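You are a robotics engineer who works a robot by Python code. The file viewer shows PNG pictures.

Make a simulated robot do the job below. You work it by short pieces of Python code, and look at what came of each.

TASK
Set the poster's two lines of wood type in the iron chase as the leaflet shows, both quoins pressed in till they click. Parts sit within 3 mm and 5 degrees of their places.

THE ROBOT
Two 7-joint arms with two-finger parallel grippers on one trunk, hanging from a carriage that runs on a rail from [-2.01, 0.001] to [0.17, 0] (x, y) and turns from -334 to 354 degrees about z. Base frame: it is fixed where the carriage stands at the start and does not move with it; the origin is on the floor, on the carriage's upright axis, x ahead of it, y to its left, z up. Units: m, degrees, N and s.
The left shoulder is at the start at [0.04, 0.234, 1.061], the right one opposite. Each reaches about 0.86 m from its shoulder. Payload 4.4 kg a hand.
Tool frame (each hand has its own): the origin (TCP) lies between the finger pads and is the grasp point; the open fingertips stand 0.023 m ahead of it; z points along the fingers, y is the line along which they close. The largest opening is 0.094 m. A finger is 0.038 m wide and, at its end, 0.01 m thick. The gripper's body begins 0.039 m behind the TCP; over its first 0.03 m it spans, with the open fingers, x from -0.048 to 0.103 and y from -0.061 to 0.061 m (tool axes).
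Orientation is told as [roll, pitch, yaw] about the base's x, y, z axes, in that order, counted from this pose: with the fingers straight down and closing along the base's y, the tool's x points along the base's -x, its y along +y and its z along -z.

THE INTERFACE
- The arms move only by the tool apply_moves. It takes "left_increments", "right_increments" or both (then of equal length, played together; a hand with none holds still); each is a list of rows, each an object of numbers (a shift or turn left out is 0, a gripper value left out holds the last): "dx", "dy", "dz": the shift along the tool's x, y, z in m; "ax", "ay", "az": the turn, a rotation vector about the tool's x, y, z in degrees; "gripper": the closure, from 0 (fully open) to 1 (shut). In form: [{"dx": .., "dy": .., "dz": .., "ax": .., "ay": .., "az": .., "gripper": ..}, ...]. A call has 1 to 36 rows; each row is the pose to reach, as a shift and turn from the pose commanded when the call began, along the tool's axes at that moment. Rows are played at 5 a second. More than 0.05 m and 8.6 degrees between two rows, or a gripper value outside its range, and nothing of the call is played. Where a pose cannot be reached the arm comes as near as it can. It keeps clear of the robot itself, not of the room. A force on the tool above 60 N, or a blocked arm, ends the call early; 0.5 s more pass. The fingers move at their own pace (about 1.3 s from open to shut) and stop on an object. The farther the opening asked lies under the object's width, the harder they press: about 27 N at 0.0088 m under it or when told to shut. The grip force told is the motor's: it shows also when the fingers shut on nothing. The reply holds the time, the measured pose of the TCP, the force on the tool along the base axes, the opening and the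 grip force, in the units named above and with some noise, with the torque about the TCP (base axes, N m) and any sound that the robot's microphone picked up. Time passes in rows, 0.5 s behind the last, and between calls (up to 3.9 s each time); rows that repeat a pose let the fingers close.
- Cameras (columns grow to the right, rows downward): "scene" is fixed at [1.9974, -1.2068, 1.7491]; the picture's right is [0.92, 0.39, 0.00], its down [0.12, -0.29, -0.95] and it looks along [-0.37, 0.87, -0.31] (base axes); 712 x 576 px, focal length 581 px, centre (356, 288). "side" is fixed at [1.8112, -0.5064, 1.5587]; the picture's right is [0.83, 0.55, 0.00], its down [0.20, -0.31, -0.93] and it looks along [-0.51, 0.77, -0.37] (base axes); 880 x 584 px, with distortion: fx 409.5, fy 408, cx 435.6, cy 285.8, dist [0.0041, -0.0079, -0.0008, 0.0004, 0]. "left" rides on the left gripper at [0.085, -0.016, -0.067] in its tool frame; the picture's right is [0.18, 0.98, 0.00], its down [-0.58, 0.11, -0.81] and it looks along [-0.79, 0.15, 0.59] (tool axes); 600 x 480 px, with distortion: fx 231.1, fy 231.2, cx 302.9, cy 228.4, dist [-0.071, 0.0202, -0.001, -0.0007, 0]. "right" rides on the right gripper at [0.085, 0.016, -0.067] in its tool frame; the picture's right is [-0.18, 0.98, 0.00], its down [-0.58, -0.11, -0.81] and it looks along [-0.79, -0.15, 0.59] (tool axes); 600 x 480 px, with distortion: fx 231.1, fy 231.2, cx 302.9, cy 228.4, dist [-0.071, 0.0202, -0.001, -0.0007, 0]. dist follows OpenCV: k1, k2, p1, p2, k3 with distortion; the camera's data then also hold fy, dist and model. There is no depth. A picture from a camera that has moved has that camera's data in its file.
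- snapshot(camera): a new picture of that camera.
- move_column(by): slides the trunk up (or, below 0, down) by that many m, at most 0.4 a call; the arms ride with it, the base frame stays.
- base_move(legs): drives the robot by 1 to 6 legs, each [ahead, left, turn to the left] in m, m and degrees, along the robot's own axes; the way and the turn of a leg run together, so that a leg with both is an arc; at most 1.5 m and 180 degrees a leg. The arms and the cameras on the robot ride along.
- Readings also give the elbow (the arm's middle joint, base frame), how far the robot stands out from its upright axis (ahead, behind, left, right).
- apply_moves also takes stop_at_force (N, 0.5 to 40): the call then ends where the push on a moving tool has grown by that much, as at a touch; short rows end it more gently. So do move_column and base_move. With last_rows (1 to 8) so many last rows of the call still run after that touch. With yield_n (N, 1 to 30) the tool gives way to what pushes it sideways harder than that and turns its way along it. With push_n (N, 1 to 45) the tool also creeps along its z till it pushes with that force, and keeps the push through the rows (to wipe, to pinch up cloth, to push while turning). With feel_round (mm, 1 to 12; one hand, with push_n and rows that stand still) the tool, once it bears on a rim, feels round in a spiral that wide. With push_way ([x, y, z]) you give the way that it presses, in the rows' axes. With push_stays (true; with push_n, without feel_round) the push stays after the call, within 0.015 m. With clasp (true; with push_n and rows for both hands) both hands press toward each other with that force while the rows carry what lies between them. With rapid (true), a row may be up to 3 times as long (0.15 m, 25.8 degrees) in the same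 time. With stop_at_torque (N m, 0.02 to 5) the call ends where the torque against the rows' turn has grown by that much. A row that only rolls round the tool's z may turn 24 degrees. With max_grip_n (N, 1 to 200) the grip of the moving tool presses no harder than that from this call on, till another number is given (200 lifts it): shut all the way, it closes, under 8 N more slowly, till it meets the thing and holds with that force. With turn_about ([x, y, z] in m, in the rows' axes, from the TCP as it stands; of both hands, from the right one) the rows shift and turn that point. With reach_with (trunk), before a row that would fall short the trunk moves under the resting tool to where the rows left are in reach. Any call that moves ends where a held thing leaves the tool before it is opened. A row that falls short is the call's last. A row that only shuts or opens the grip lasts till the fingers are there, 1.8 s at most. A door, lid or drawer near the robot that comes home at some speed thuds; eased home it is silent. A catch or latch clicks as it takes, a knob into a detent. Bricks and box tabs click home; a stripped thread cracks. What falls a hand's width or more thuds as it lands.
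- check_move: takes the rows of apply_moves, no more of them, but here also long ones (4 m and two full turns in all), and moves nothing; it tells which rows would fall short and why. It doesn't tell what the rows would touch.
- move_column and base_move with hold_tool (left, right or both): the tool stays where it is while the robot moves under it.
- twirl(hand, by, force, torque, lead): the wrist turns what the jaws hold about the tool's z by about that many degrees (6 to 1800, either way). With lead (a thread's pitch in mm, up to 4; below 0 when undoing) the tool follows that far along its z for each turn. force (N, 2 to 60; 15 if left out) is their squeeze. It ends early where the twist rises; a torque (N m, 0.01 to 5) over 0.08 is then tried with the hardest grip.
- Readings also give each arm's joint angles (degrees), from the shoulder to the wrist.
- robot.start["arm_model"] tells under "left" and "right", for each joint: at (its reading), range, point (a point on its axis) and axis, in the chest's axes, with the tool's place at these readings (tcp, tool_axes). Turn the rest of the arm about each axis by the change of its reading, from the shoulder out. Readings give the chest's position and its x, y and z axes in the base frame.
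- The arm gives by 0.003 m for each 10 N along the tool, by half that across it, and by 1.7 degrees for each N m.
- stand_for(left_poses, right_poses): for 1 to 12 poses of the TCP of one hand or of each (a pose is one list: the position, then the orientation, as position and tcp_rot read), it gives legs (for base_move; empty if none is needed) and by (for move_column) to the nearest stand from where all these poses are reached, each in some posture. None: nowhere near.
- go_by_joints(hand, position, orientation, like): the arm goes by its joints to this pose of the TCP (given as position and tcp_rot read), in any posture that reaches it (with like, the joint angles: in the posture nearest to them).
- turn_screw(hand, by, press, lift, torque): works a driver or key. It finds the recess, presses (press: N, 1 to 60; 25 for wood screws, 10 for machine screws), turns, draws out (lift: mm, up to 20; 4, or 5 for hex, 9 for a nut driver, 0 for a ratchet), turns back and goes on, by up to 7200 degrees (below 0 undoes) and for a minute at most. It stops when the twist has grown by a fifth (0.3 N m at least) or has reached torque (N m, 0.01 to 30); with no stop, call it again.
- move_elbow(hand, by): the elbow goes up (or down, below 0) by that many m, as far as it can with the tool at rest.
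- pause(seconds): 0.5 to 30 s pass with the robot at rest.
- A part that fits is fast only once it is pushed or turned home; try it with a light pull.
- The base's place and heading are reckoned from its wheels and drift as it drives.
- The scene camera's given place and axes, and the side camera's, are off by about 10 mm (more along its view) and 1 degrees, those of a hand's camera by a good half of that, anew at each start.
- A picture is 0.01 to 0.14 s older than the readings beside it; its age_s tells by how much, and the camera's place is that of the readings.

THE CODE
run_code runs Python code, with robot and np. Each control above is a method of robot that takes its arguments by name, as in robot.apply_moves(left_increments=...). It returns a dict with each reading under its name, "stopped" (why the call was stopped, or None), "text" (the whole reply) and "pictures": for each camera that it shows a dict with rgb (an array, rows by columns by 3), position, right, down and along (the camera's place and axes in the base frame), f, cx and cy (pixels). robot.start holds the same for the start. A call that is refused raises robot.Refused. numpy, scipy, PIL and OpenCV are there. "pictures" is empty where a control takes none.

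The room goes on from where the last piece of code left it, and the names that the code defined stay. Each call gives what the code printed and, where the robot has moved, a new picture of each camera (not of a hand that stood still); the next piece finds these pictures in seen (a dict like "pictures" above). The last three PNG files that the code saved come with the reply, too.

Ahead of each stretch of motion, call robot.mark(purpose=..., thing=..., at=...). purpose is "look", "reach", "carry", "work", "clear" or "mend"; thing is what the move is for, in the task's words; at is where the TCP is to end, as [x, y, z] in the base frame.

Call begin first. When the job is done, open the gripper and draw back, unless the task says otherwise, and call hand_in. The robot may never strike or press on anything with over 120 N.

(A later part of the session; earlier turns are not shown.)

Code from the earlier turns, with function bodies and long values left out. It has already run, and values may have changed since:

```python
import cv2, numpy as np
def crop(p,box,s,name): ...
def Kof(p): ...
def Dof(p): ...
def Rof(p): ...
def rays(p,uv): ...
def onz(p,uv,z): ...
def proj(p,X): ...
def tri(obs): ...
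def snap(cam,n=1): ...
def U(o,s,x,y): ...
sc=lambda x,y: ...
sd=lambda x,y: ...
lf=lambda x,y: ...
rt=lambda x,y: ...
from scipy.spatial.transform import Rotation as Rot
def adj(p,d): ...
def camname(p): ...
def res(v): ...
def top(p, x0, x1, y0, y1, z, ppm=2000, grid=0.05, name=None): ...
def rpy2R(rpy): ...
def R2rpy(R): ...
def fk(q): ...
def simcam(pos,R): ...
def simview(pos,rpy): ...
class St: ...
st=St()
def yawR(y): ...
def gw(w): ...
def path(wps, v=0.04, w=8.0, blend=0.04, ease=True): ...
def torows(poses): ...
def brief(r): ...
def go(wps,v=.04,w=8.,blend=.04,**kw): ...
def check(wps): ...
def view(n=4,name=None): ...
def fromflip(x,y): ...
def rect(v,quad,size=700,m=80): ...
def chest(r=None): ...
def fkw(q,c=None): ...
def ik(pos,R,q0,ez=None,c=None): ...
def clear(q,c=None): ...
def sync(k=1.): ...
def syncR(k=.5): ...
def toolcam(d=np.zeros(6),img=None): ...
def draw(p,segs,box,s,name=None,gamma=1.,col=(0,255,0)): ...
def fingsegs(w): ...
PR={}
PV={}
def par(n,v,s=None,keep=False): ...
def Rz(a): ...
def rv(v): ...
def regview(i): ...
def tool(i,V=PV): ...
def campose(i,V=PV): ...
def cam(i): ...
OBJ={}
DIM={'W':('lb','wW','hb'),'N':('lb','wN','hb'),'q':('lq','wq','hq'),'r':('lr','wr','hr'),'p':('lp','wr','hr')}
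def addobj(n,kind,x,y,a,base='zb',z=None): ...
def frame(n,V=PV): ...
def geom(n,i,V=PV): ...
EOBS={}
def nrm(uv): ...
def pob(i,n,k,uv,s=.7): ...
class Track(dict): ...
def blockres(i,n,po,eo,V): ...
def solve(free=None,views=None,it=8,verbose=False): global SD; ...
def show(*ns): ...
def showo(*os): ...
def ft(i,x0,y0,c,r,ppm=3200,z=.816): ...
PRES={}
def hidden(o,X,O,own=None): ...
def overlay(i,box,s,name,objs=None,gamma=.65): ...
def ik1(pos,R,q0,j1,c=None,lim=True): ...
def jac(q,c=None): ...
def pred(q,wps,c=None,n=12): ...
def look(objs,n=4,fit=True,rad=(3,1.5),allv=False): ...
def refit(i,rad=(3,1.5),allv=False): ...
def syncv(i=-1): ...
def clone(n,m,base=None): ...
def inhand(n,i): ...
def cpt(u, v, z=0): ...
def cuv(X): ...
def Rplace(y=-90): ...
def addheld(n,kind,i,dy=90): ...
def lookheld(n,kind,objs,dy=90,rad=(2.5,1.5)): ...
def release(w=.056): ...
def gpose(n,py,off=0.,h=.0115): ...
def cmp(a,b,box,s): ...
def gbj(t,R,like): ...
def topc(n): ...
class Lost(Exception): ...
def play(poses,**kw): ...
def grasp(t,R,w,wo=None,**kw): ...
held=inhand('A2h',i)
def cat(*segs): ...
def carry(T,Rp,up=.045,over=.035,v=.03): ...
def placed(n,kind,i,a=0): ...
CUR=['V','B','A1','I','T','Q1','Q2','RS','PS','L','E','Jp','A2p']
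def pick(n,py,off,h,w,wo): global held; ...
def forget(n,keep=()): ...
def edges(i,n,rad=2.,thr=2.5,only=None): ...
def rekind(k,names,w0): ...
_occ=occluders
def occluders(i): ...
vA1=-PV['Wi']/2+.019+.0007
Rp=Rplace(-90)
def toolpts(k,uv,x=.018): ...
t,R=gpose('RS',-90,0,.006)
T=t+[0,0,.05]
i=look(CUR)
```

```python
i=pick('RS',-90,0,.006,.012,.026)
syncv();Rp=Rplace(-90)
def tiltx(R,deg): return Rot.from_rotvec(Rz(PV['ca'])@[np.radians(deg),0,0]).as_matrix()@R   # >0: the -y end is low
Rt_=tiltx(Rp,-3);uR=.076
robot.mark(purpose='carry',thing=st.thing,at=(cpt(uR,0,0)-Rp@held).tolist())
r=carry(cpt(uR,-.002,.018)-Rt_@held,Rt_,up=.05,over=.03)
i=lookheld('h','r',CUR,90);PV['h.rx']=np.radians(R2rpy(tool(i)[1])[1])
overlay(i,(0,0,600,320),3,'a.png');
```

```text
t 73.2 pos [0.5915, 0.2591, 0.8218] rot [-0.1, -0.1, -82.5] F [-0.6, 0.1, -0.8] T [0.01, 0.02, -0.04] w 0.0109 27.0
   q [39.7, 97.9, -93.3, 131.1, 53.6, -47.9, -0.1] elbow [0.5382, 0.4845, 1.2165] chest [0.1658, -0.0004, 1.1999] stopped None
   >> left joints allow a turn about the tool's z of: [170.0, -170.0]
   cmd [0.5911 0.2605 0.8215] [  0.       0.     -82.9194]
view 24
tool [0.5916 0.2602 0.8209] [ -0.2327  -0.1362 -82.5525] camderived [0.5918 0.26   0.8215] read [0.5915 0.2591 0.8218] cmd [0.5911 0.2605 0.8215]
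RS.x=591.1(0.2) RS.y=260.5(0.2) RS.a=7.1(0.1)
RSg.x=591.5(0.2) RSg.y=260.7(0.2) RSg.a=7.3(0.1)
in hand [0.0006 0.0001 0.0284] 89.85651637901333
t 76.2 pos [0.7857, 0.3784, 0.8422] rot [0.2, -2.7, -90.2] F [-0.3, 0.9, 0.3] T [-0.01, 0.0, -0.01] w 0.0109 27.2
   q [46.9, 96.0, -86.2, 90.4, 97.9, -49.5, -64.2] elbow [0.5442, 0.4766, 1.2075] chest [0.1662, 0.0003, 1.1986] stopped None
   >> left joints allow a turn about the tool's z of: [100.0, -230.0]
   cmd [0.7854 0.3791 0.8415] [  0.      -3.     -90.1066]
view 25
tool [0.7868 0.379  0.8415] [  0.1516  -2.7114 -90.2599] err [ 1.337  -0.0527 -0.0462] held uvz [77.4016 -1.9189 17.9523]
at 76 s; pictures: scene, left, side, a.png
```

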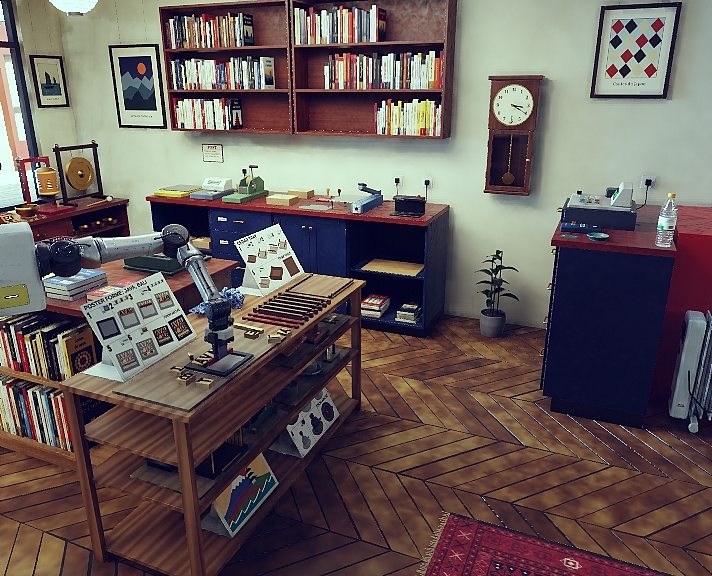

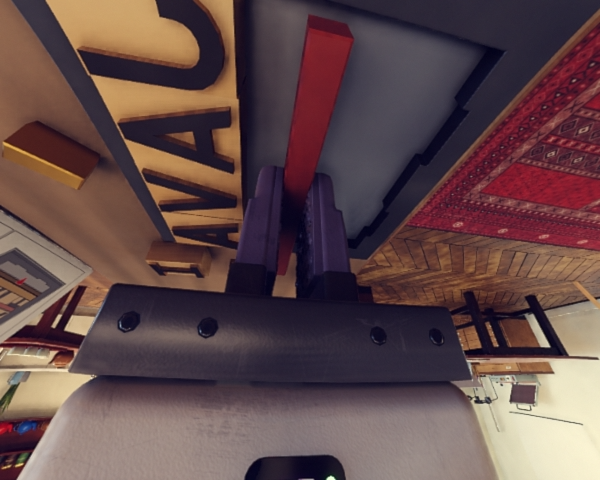

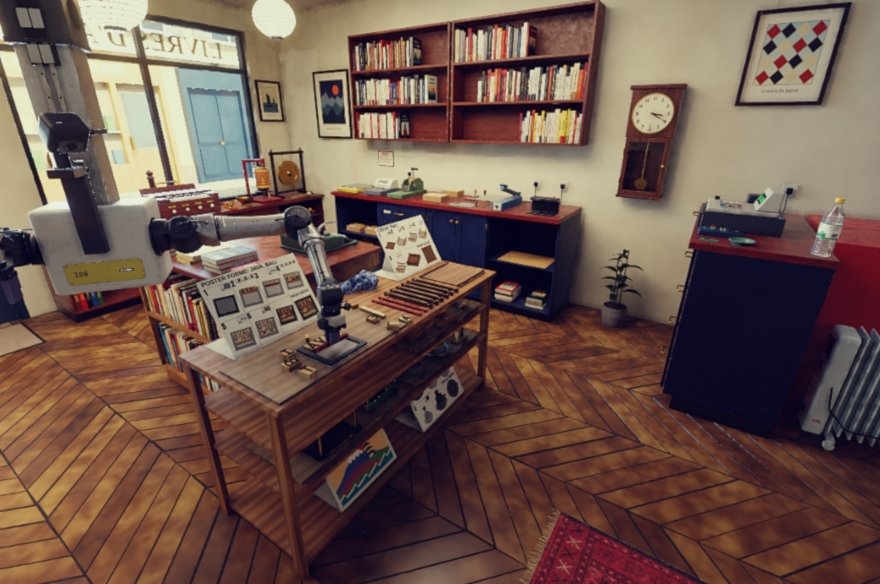

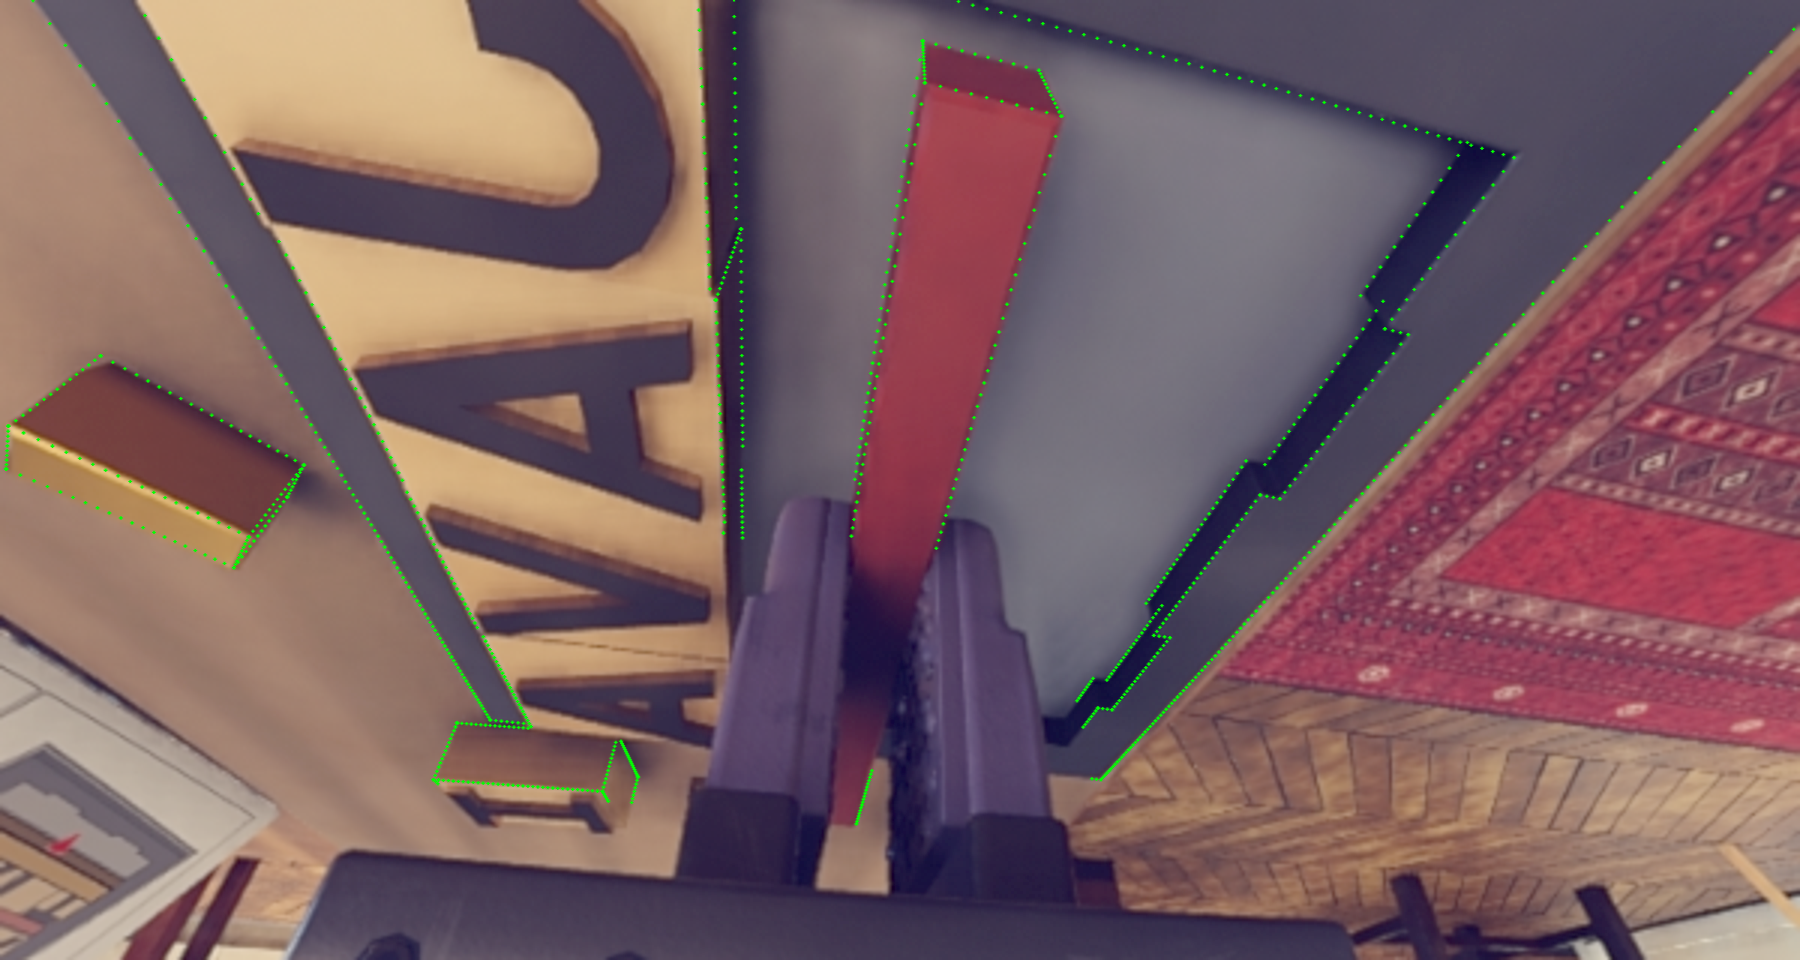

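```python
syncv();uR=.075
r=go([(cpt(uR,-.0015,.0082)-Rt_@held,Rt_,None),(cpt(uR,.0006,.0076)-Rt_@held,Rt_,None),(cpt(uR,.0005,.0035)-Rp@held,Rp,None),(cpt(uR,.0001,.0005)-Rp@held,Rp,None)],v=.0035,w=1.5,blend=.0008,stop_at_force=7)
i=lookheld('h','r',CUR,90)
overlay(i,(0,0,600,320),2.5,'a.png');
```

```text
t 78.2 pos [0.7834, 0.3781, 0.8249] rot [-0.4, -0.4, -90.4] F [0.0, -0.2, -1.1] T [-0.01, 0.02, 0.0] w 0.0109 26.8
   q [45.6, 94.2, -86.7, 89.8, 94.8, -49.1, -61.5] elbow [0.5494, 0.4736, 1.2008] chest [0.1661, 0.0003, 1.1985] stopped None
   >> left joints allow a turn about the tool's z of: [110.0, -230.0]
   cmd [0.7845 0.3797 0.824 ] [  0.       0.     -90.1066]
view 26
tool [0.7836 0.3788 0.8247] [ -0.3063  -0.3721 -90.3704] err [-0.8445 -0.8953  0.626 ] held uvz [73.9892 -1.0151  1.1189]
at 78 s; pictures: scene, left, side, a.png
```

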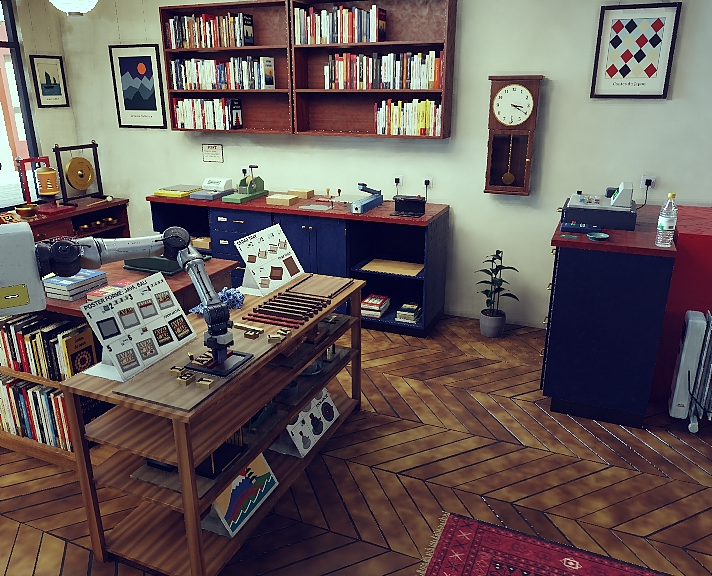

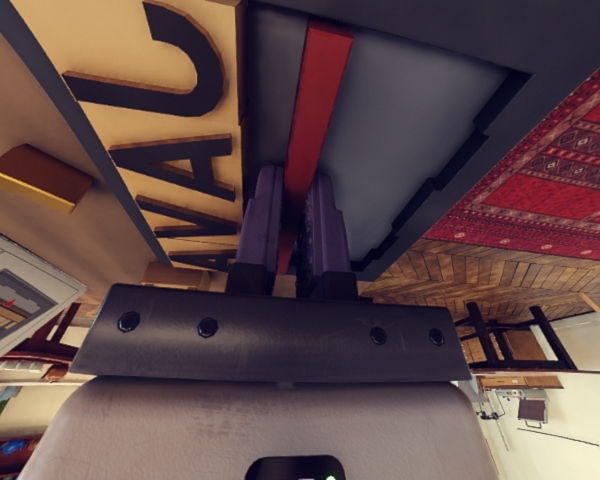

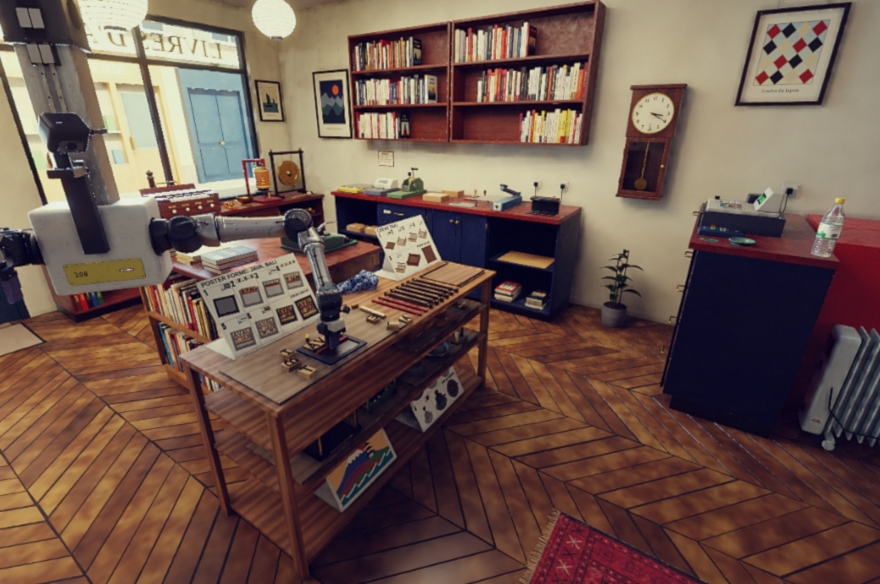

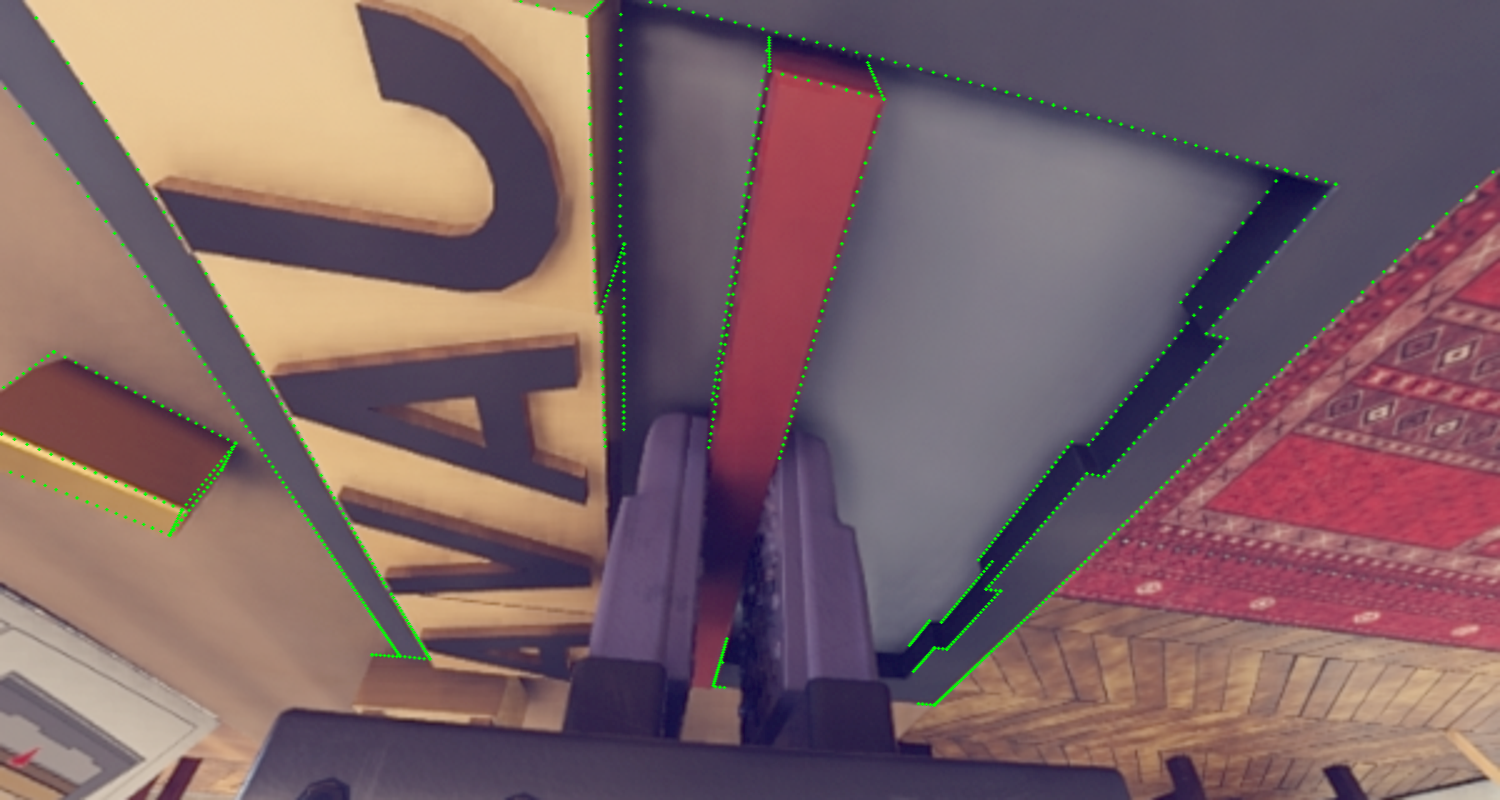

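```python
syncv();release(.018)
def tip(u,v,z): return cpt(u,v,z+.023)
robot.mark(purpose='work',thing='red strip',at=tip(.082,0,.004).tolist())
r=go([(tip(.074,0,.024),Rp,None),(tip(.106,0,.024),None,None),(tip(.105,0,.0045),None,None)],v=.015,blend=.005)
r=go([(tip(.0815,0,.004),None,None)],v=.004,stop_at_force=3)
c=cpt(.0565,-.0005);addobj('RSp','r',c[0],c[1],0,'zbed');CUR.append('RSp')
def renew(*ns):
    for n in ns:
        m=n+'+';clone(n,m);CUR[CUR.index(n)]=m;PR[m+'.y']=(PV[m+'.y'],.0005);PR[m+'.x']=(PV[m+'.x'],.003)
renew('Jp','A2p','Vp','A1p')
i=look(CUR);print(cuv(tool(i)[0]))
def report():
    for n in CUR:
        if OBJ[n][1]!='zb': print(n,np.round(cuv(frame(n)[0])*1000,1),round(np.degrees(PV[n+'.a']-PV['ca']),1))
report();overlay(i,(0,0,600,320),3,'a.png');
```

```text
t 78.9 pos [0.7833, 0.378, 0.8248] rot [0.2, -0.2, -90.3] F [0.0, -0.2, 0.3] T [-0.01, -0.02, -0.02] w 0.0178 0.1
   q [45.5, 94.3, -86.7, 90.1, 94.1, -48.7, -60.8] elbow [0.5543, 0.4776, 1.2013] chest [0.1662, 0.0004, 1.1985] stopped None
   >> left_mean force: [0.24, -0.07, -0.06]
   >> left joints allow a turn about the tool's z of: [110.0, -230.0]
   cmd [0.7836 0.3788 0.8247] [ -0.3063  -0.3721 -90.3704]
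t 80.4 pos [0.8147, 0.3791, 0.824] rot [-0.1, 0.3, -89.9] F [0.3, -0.7, 0.2] T [-0.03, 0.0, 0.01] w 0.0178 0.0
   q [46.0, 90.5, -84.3, 82.7, 95.9, -52.2, -64.4] elbow [0.5655, 0.4636, 1.1816] chest [0.1662, 0.0003, 1.1985] stopped None
   >> left joints allow a turn about the tool's z of: [100.0, -230.0]
   cmd [0.8145 0.3801 0.8227] [  0.       0.     -90.1066]
t 82.4 pos [0.7902, 0.3808, 0.8213] rot [0.0, 0.3, -89.9] F [0.0, 0.7, 0.4] T [0.02, 0.02, 0.01] w 0.0177 0.0
   q [44.5, 93.2, -85.4, 88.1, 94.4, -49.5, -61.2] elbow [0.557, 0.4703, 1.1944] chest [0.1663, 0.0004, 1.1985] stopped None
   >> left joints allow a turn about the tool's z of: [110.0, -230.0]
   cmd [0.791  0.3802 0.8222] [  0.       0.     -90.1066]
view 27
tool [0.7912 0.3806 0.8221] [  0.0286   0.301  -89.9147] camderived [0.7923 0.3813 0.8227] read [0.7902 0.3808 0.8213] cmd [0.791  0.3802 0.8222]
[0.0817 0.0005 0.0269]
Jp+ [25.2 57.3  0. ] -0.1
A2p+ [25.3 23.3  0. ] 0.2
Vp+ [ 25.4 -14.6   0. ] 0.1
A1p+ [ 25.5 -52.9   0. ] 0.0
RSp [54.9 -0.6  0. ] -0.9
at 82 s; pictures: scene, left, side, a.png
```

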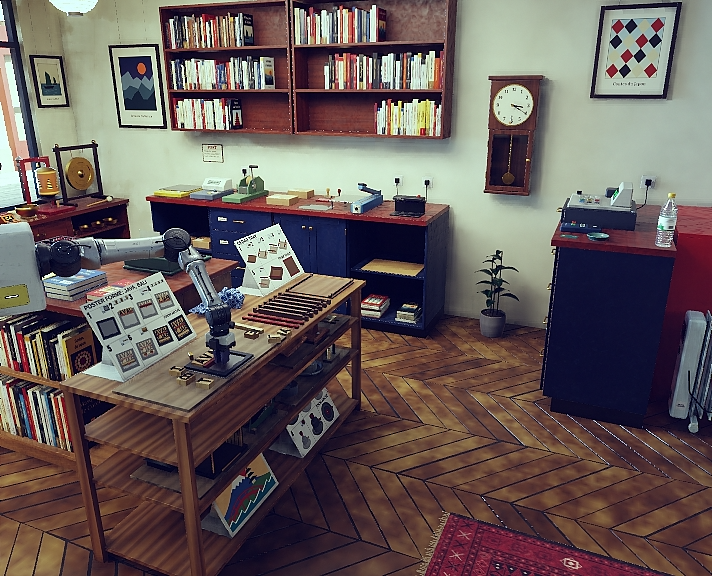

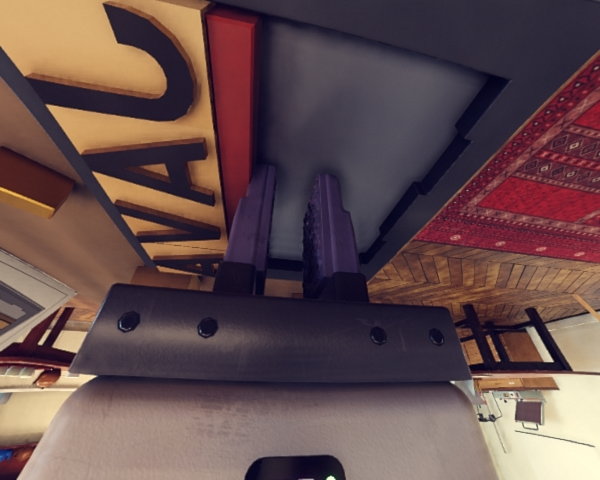

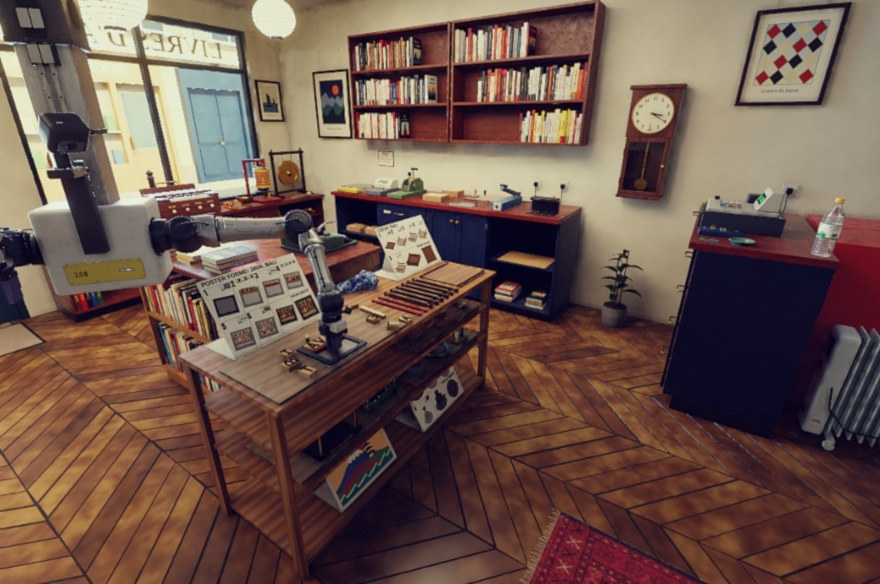

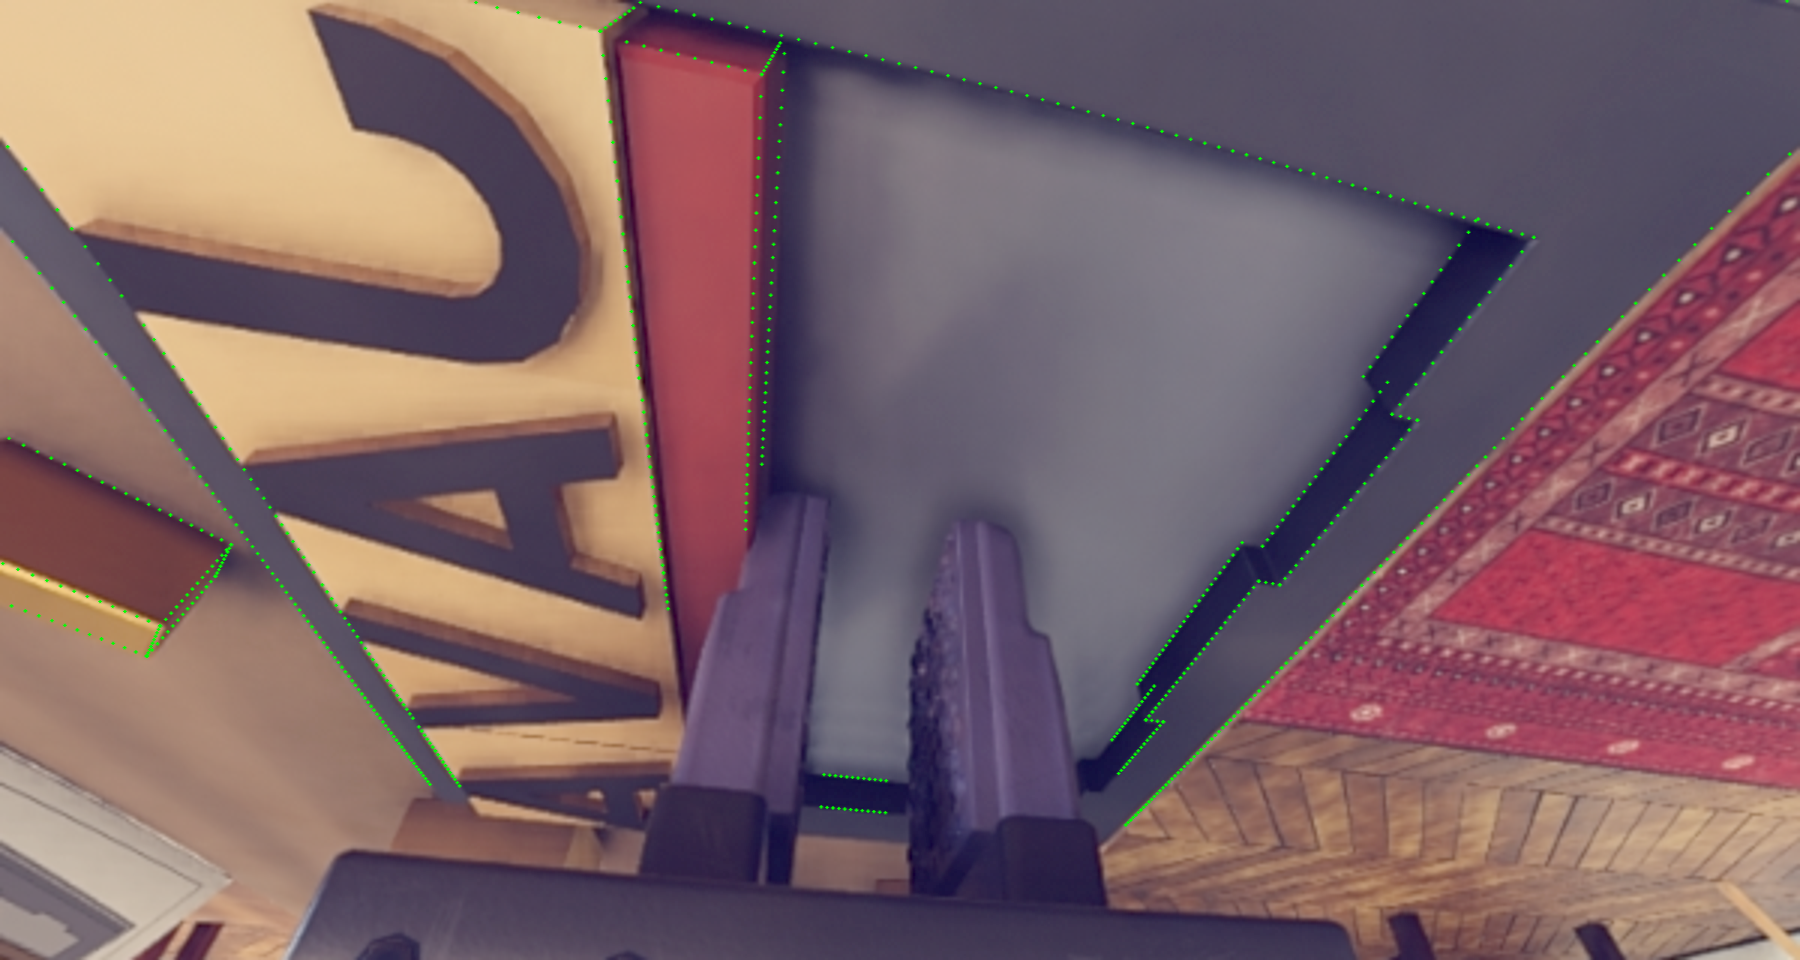

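```python
c=cpt(.0564,-.0005);par('RSp.x',c[0],.0002);par('RSp.a',PV['ca'],.002);par('RSp.y',c[1],.0005);edges(i,'RSp',1.);solve(it=3)
def lean(yaw,a,head):
    h=np.radians(head);return Rot.from_rotvec(np.radians(a)*np.array([np.sin(h),-np.cos(h),0])).as_matrix()@yawR(yaw)
def leanpose(c,yaw,a,head,h0=.005,s=0.):
    # the finger's low corner h0 over the part's foot; the gripped patch about the part's middle
    R=lean(yaw,a,head);d=np.array([np.cos(np.radians(head)),np.sin(np.radians(head)),0]);ar=np.radians(a)
    sg=np.sign(R[:,0]@d);low=c+[0,0,h0]+d*s
    return low-R@np.array([-sg*.019,0,.023]),R
cp,cR=chest();q=np.array(st.last['left_joint angles'])
cL=frame('L')[0];cA=np.array([.872,.69,.793])
for zt in (1.1985,1.16):
  c=(np.array([cp[0],cp[1],zt]),cR)
  for nm,cc,yaw,head,s,As in (('L',cL,-143.6,36.4,-.016,(15,20,25)),('A3',cA,-105,75,-.003,(40,45,50))):
    for a in As:
        t,R=leanpose(cc,yaw,a,head,.005,s)
        for j1 in (50,90):
            qq,e=ik1(t,R,[j1,85,-110,30,120,-50,-150],j1,c);pp=fkw(qq,c)[2];print(zt,nm,a,t,np.round(qq),round(e,1),round(np.linalg.norm(pp[5]-pp[1]),3),clear(qq,c)[0].round(3))
```

```text
1.1985 L 15 [0.8644 0.6253 0.8246] [  50.   80. -113.   30.  146.  -43. -175.] 0.0 0.693 0.128
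1.1985 L 15 [0.8644 0.6253 0.8246] [  74.   72. -180.   30.  202.  -42. -192.] 0.3 0.693 0.132
1.1985 L 20 [0.8625 0.6238 0.8256] [  50.   85. -109.   40.  134.  -34. -166.] 0.0 0.679 0.134
1.1985 L 20 [0.8625 0.6238 0.8256] [  89.   76. -180.   40.  185.  -30. -188.] 0.0 0.679 0.14
1.1985 L 25 [0.8605 0.6224 0.8263] [  50.   88. -108.   48.  123.  -26. -156.] 0.0 0.666 0.138
1.1985 L 25 [0.8605 0.6224 0.8263] [  90.   86. -154.   48.  133.  -24. -160.] 0.0 0.666 0.14
1.1985 A3 40 [0.8712 0.6869 0.8278] [  48.   65. -180.   11.  187.  -35. -124.] 0.8 0.703 0.107
1.1985 A3 40 [0.8712 0.6869 0.8278] [  53.   65. -180.   16.  181.  -32. -123.] 1.6 0.702 0.113
1.1985 A3 45 [0.8705 0.6844 0.8277] [  50.   73. -125.   24.  103.  -33.  -95.] 0.0 0.697 0.119
1.1985 A3 45 [0.8705 0.6844 0.8277] [  62.   66. -180.   25.  157.  -25. -108.] 0.4 0.697 0.12
1.1985 A3 50 [0.8698 0.6819 0.8273] [  50.   75. -121.   30.   83.  -34.  -80.] 0.0 0.692 0.121
1.1985 A3 50 [0.8698 0.6819 0.8273] [  66.   66. -180.   30.  134.  -23.  -87.] 0.3 0.692 0.124
1.16 L 15 [0.8644 0.6253 0.8246] [  50.   87. -100.   38.  128.  -45. -166.] 0.0 0.682 0.1
1.16 L 15 [0.8644 0.6253 0.8246] [  90.   86. -149.   38.  139.  -43. -170.] 0.0 0.682 0.103
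1.16 L 20 [0.8625 0.6238 0.8256] [  50.   91. -100.   47.  121.  -38. -159.] 0.0 0.667 0.104
1.16 L 20 [0.8625 0.6238 0.8256] [  90.   91. -137.   47.  118.  -39. -158.] 0.0 0.667 0.103
1.16 L 25 [0.8605 0.6224 0.8263] [  50.   93. -100.   53.  112.  -31. -150.] 0.0 0.654 0.107
1.16 L 25 [0.8605 0.6224 0.8263] [  90.   95. -133.   53.  103.  -34. -148.] 0.0 0.654 0.103
1.16 A3 40 [0.8712 0.6869 0.8278] [  50.   81. -105.   31.   91.  -40. -101.] 0.0 0.691 0.092
1.16 A3 40 [0.8712 0.6869 0.8278] [  80.   72. -180.   31.  146.  -28. -112.] 0.2 0.691 0.097
1.16 A3 45 [0.8705 0.6844 0.8277] [  50.   82. -104.   37.   78.  -40.  -89.] 0.0 0.684 0.094
1.16 A3 45 [0.8705 0.6844 0.8277] [  85.   72. -180.   37.  122.  -26.  -93.] 0.1 0.684 0.1
1.16 A3 50 [0.8698 0.6819 0.8273] [  50.   83. -105.   41.   67.  -42.  -78.] 0.0 0.679 0.094
1.16 A3 50 [0.8698 0.6819 0.8273] [  87.   72. -180.   41.  103.  -27.  -75.] 0.0 0.679 0.101
at 82 s; pictures: none, as the robot has not moved
```

```python
syncv()
t,R=leanpose(cL,-143.6,25,36.4,.004,-.013);T=t+[0,0,.035]-R[:,2]*.02
q1,mc=pred(q,[(st.p+[0,0,.045],st.R),(T,R)]);print(q1,mc)
q2,mc=pred(q1,[(t,R)]);print(q2,mc)
tp,Rpl=leanpose(cpt(.103,-.023),0,25,180,.004,-.013)
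q3,mc=pred(q2,[(t+[0,0,.04],R),(tp+[0,0,.04],Rpl),(tp,Rpl)]);print(q3,mc)
check([(st.p+[.003,0,.045],None,None),(T,R,None),(t,R,None)])
```

```text
[  46.4   96.   -94.9   57.2  108.3  -31.5 -146.5] [0.1475 0.2179 0.2467]
[  43.    87.5 -100.8   46.   124.5  -27.  -157.4] [0.1367 0.2131 0.3194]
[ 49.6  78.9 -80.4  64.8 104.5 -83.5  16.1] [0.131  0.2134 0.2731]
every row is in reach
at 82 s; pictures: scene, side
```

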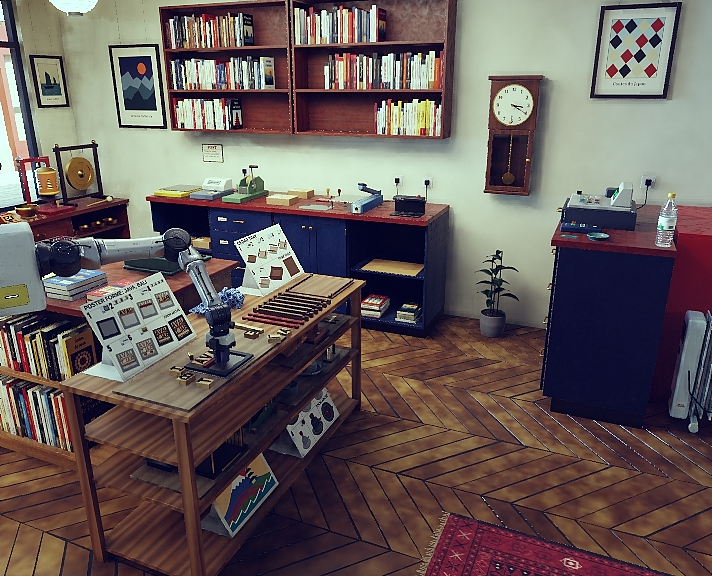

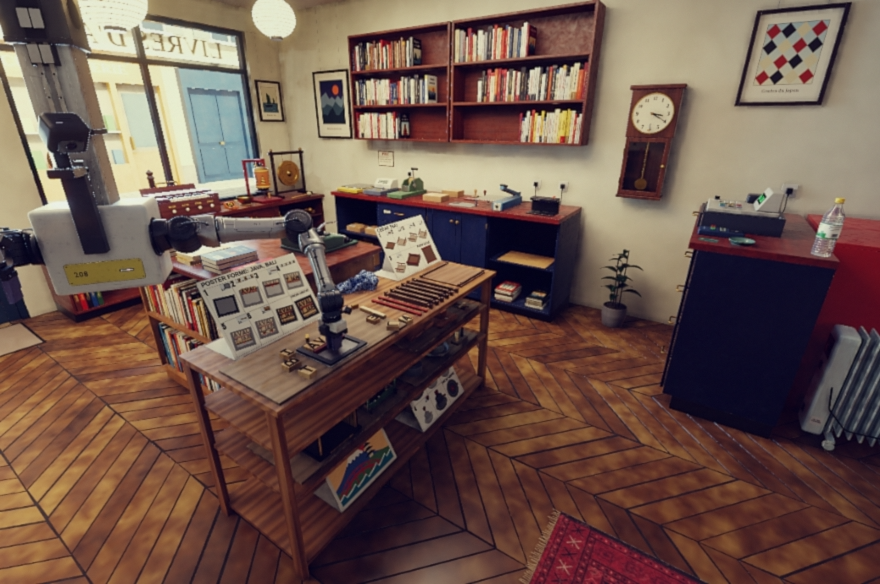

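```python
st.thing='wood type L';robot.mark(purpose='reach',thing=st.thing,at=t.tolist())
r=play(cat(([(st.p+[.004,0,.012],None,None)],dict(v=.015)),([(st.p+[.006,0,.055],None,gw(.02)),(T,R,gw(.052))],dict(v=.035,blend=.02))))
i=look(CUR);showo('L');show('wL')
overlay(i,(0,0,600,320),3,'a.png');top(cam(i),.76,.95,.56,.80,.812,5000,name='b.png');
```

```text
t 85.0 pos [0.856, 0.6195, 0.8785] rot [0.0, 25.1, -143.7] F [-0.2, -0.2, 0.3] T [0.0, 0.01, -0.01] w 0.0506 0.0
   q [43.6, 95.8, -93.0, 57.2, 109.0, -30.9, -146.7] elbow [0.5452, 0.4778, 1.2025] chest [0.1661, 0.0005, 1.1985] stopped None
   >> left joints allow a turn about the tool's z of: [20.0, -320.0]
   cmd [0.8561 0.6191 0.8785] [   0.    25.  -143.6]
view 28
tool [0.8567 0.6197 0.8804] [   0.016    25.1296 -143.5504] camderived [0.8557 0.6205 0.8787] read [0.856  0.6195 0.8785] cmd [0.8561 0.6191 0.8785]
L.x=866.8(0.3) L.y=626.8(0.3) L.a=-144.8(0.3)
wL=36.7(0.2)
at 85 s; pictures: scene, left, side, a.png, b.png
```

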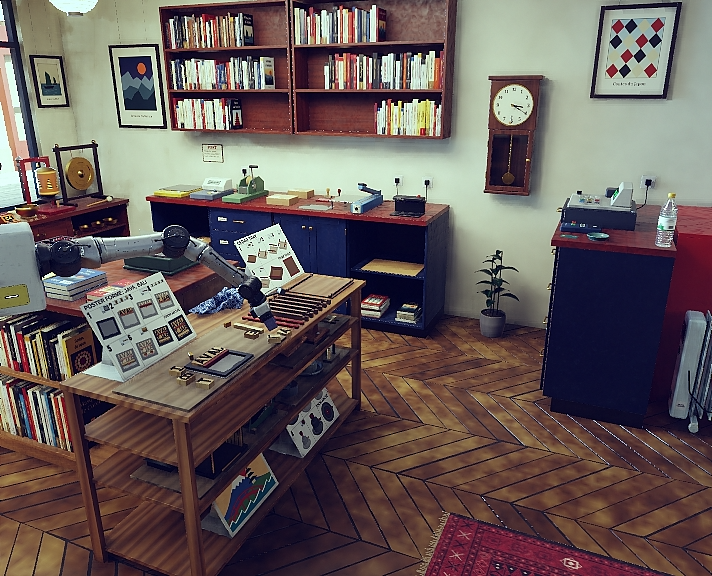

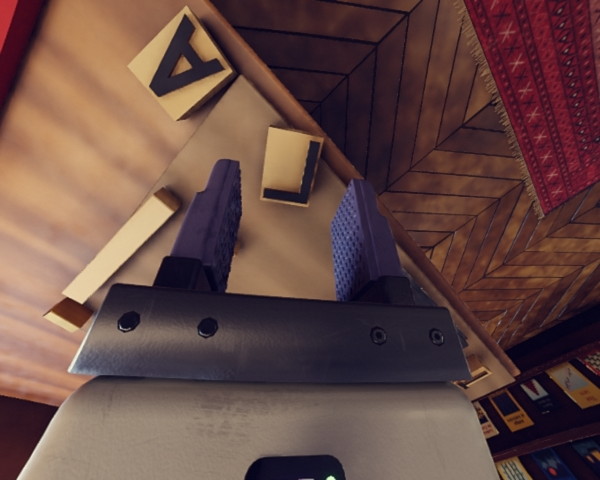

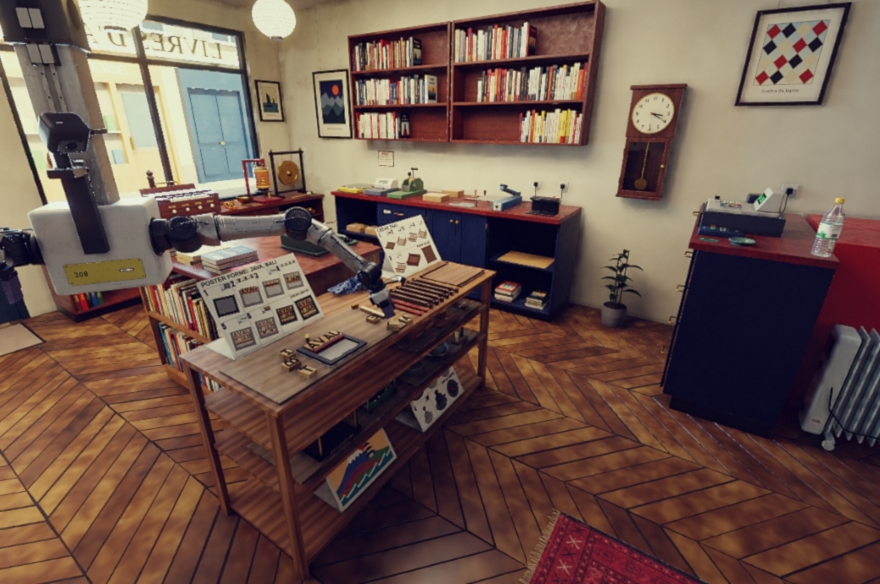

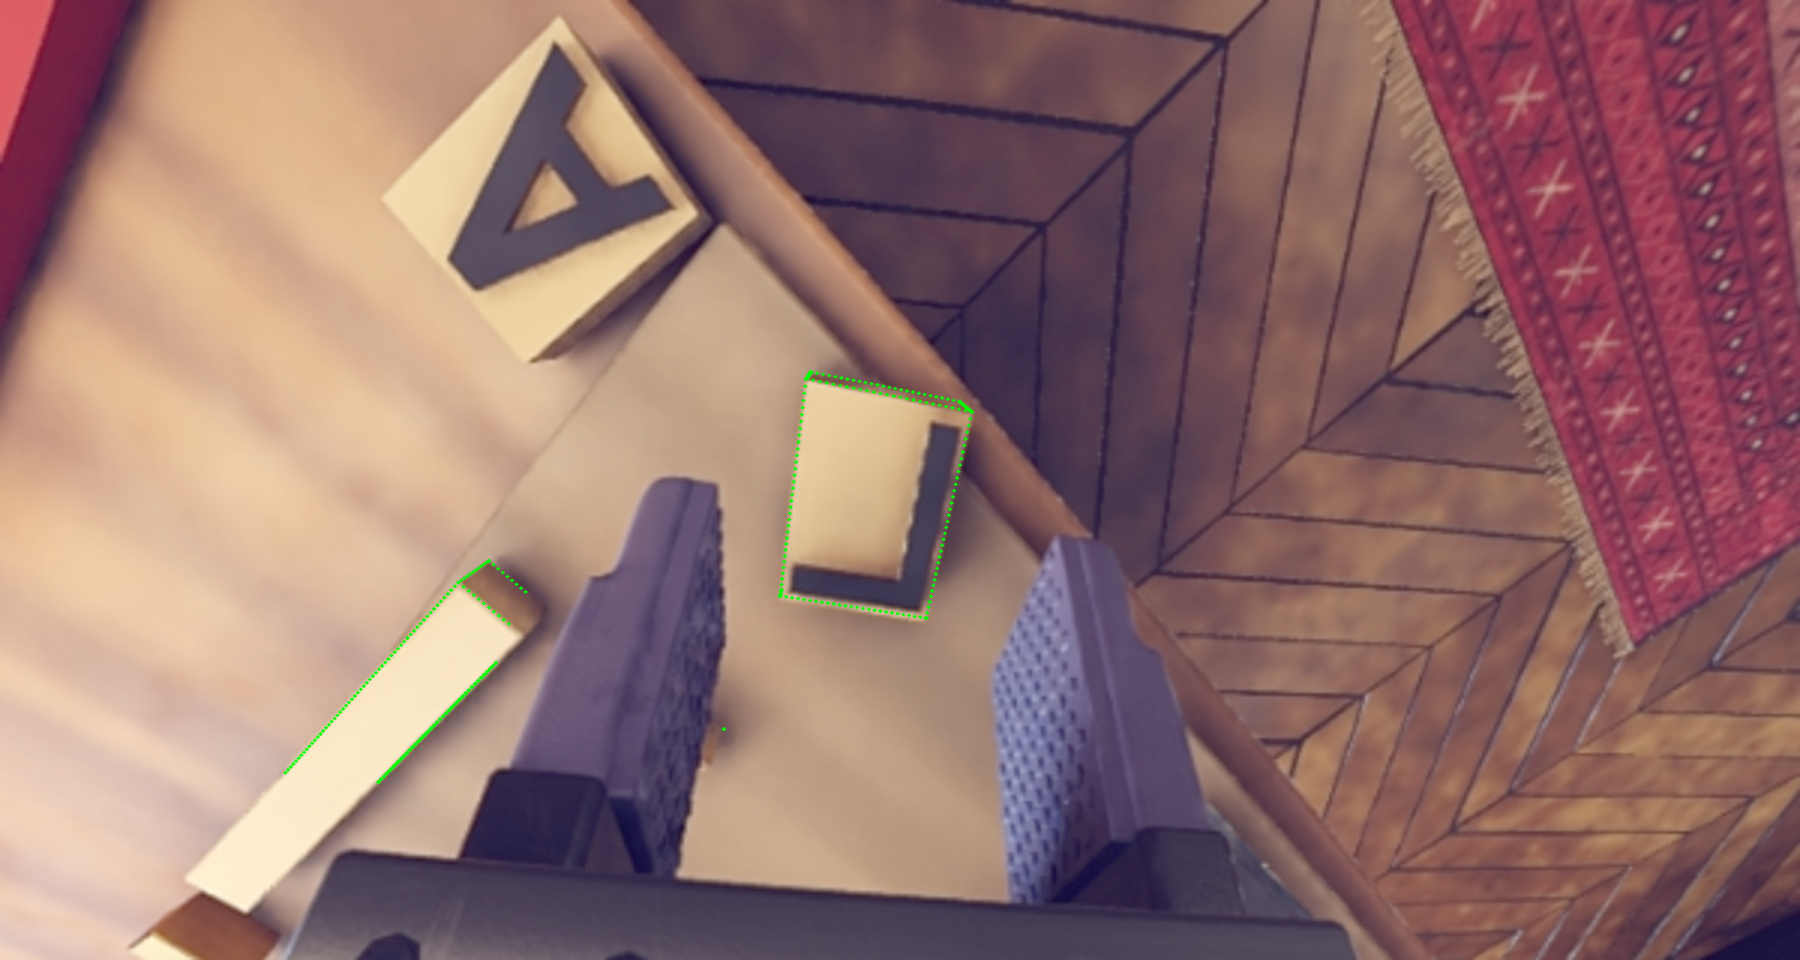

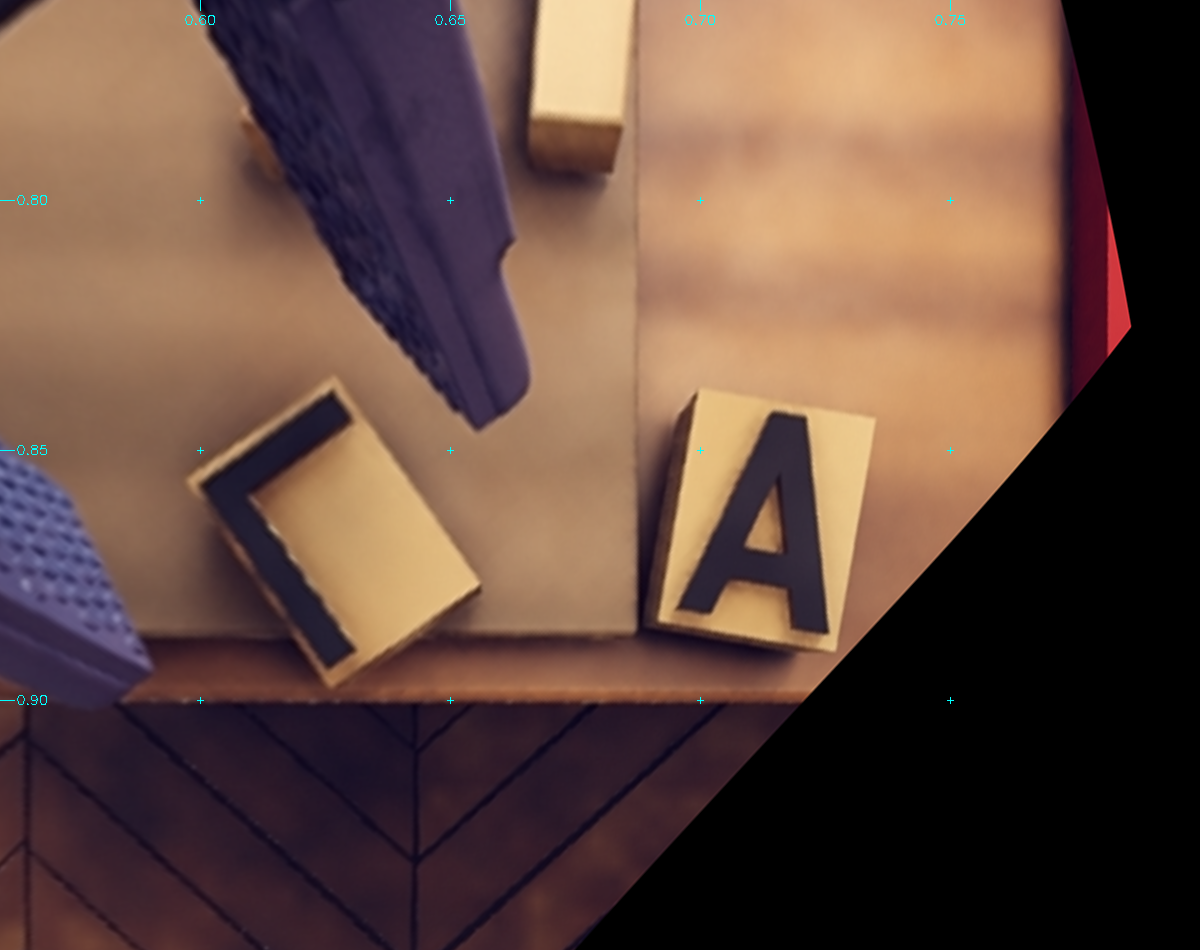

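```python
par('zt',.7845,.002);addobj('A3','W',.862,.715,-9.4,'zt');CUR.append('A3');PRES[i].append('A3')
for k,xy in {0:(529,362),1:(383,198),2:(560,16),3:(699,213)}.items(): pob(i,'A3',k,U((0,0),3,*xy))
solve(it=4);refit(i,(1.5,));showo('A3','L');show('zt','zb')
syncv();cL=frame('L')[0];aL=np.degrees(PV['L.a'])
t,R=leanpose(cL,aL,25,aL+180,.004,-.013)
r=grasp(t,R,.037,.048)
CUR.remove('L');clone('L','Lg');i=look(CUR+['Lg'],rad=(2.5,1.5));showo('L','Lg','A3');held=inhand('Lg',i);show('zt')
overlay(i,(0,0,600,320),2.5,'a.png');
```

```text
tool [0.8566 0.6198 0.8804] [   0.0331   25.135  -143.5433] camderived [0.8557 0.6205 0.8787] read [0.856  0.6195 0.8785] cmd [0.8561 0.6191 0.8785]
A3.x=862.1(0.4) A3.y=716.7(0.3) A3.a=-9.7(0.2)
L.x=866.7(0.3) L.y=626.8(0.3) L.a=-145.0(0.3)
zt=782.4(0.7) zb=792.2(0.5)
t 87.2 pos [0.8597, 0.6227, 0.8249] rot [0.1, 25.1, -145.0] F [-0.8, -0.7, -1.0] T [0.01, -0.03, 0.05] w 0.0353 26.3
   q [40.0, 87.6, -98.4, 46.6, 126.1, -26.1, -159.8] elbow [0.5704, 0.459, 1.1626] chest [0.1662, 0.0003, 1.1985] stopped None
   >> left joints allow a turn about the tool's z of: [10.0, -330.0]
   cmd [0.8622 0.6237 0.8251] [   0.       25.     -144.9931]
view 29
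tool [0.8612 0.6225 0.8246] [  -0.0206   25.111  -145.0987] camderived [0.8614 0.6225 0.8243] read [0.8597 0.6227 0.8249] cmd [0.8622 0.6237 0.8251]
L.x=866.5(0.3) L.y=626.9(0.2) L.a=-145.0(0.3)
Lg.x=865.3(0.3) Lg.y=627.3(0.3) Lg.a=-147.9(0.4)
A3.x=861.9(0.3) A3.y=716.9(0.3) A3.a=-9.5(0.1)
in hand [-0.0081 -0.0016  0.0317] -2.84615210277488
zt=781.5(0.5)
at 87 s; pictures: scene, left, side, a.png
```

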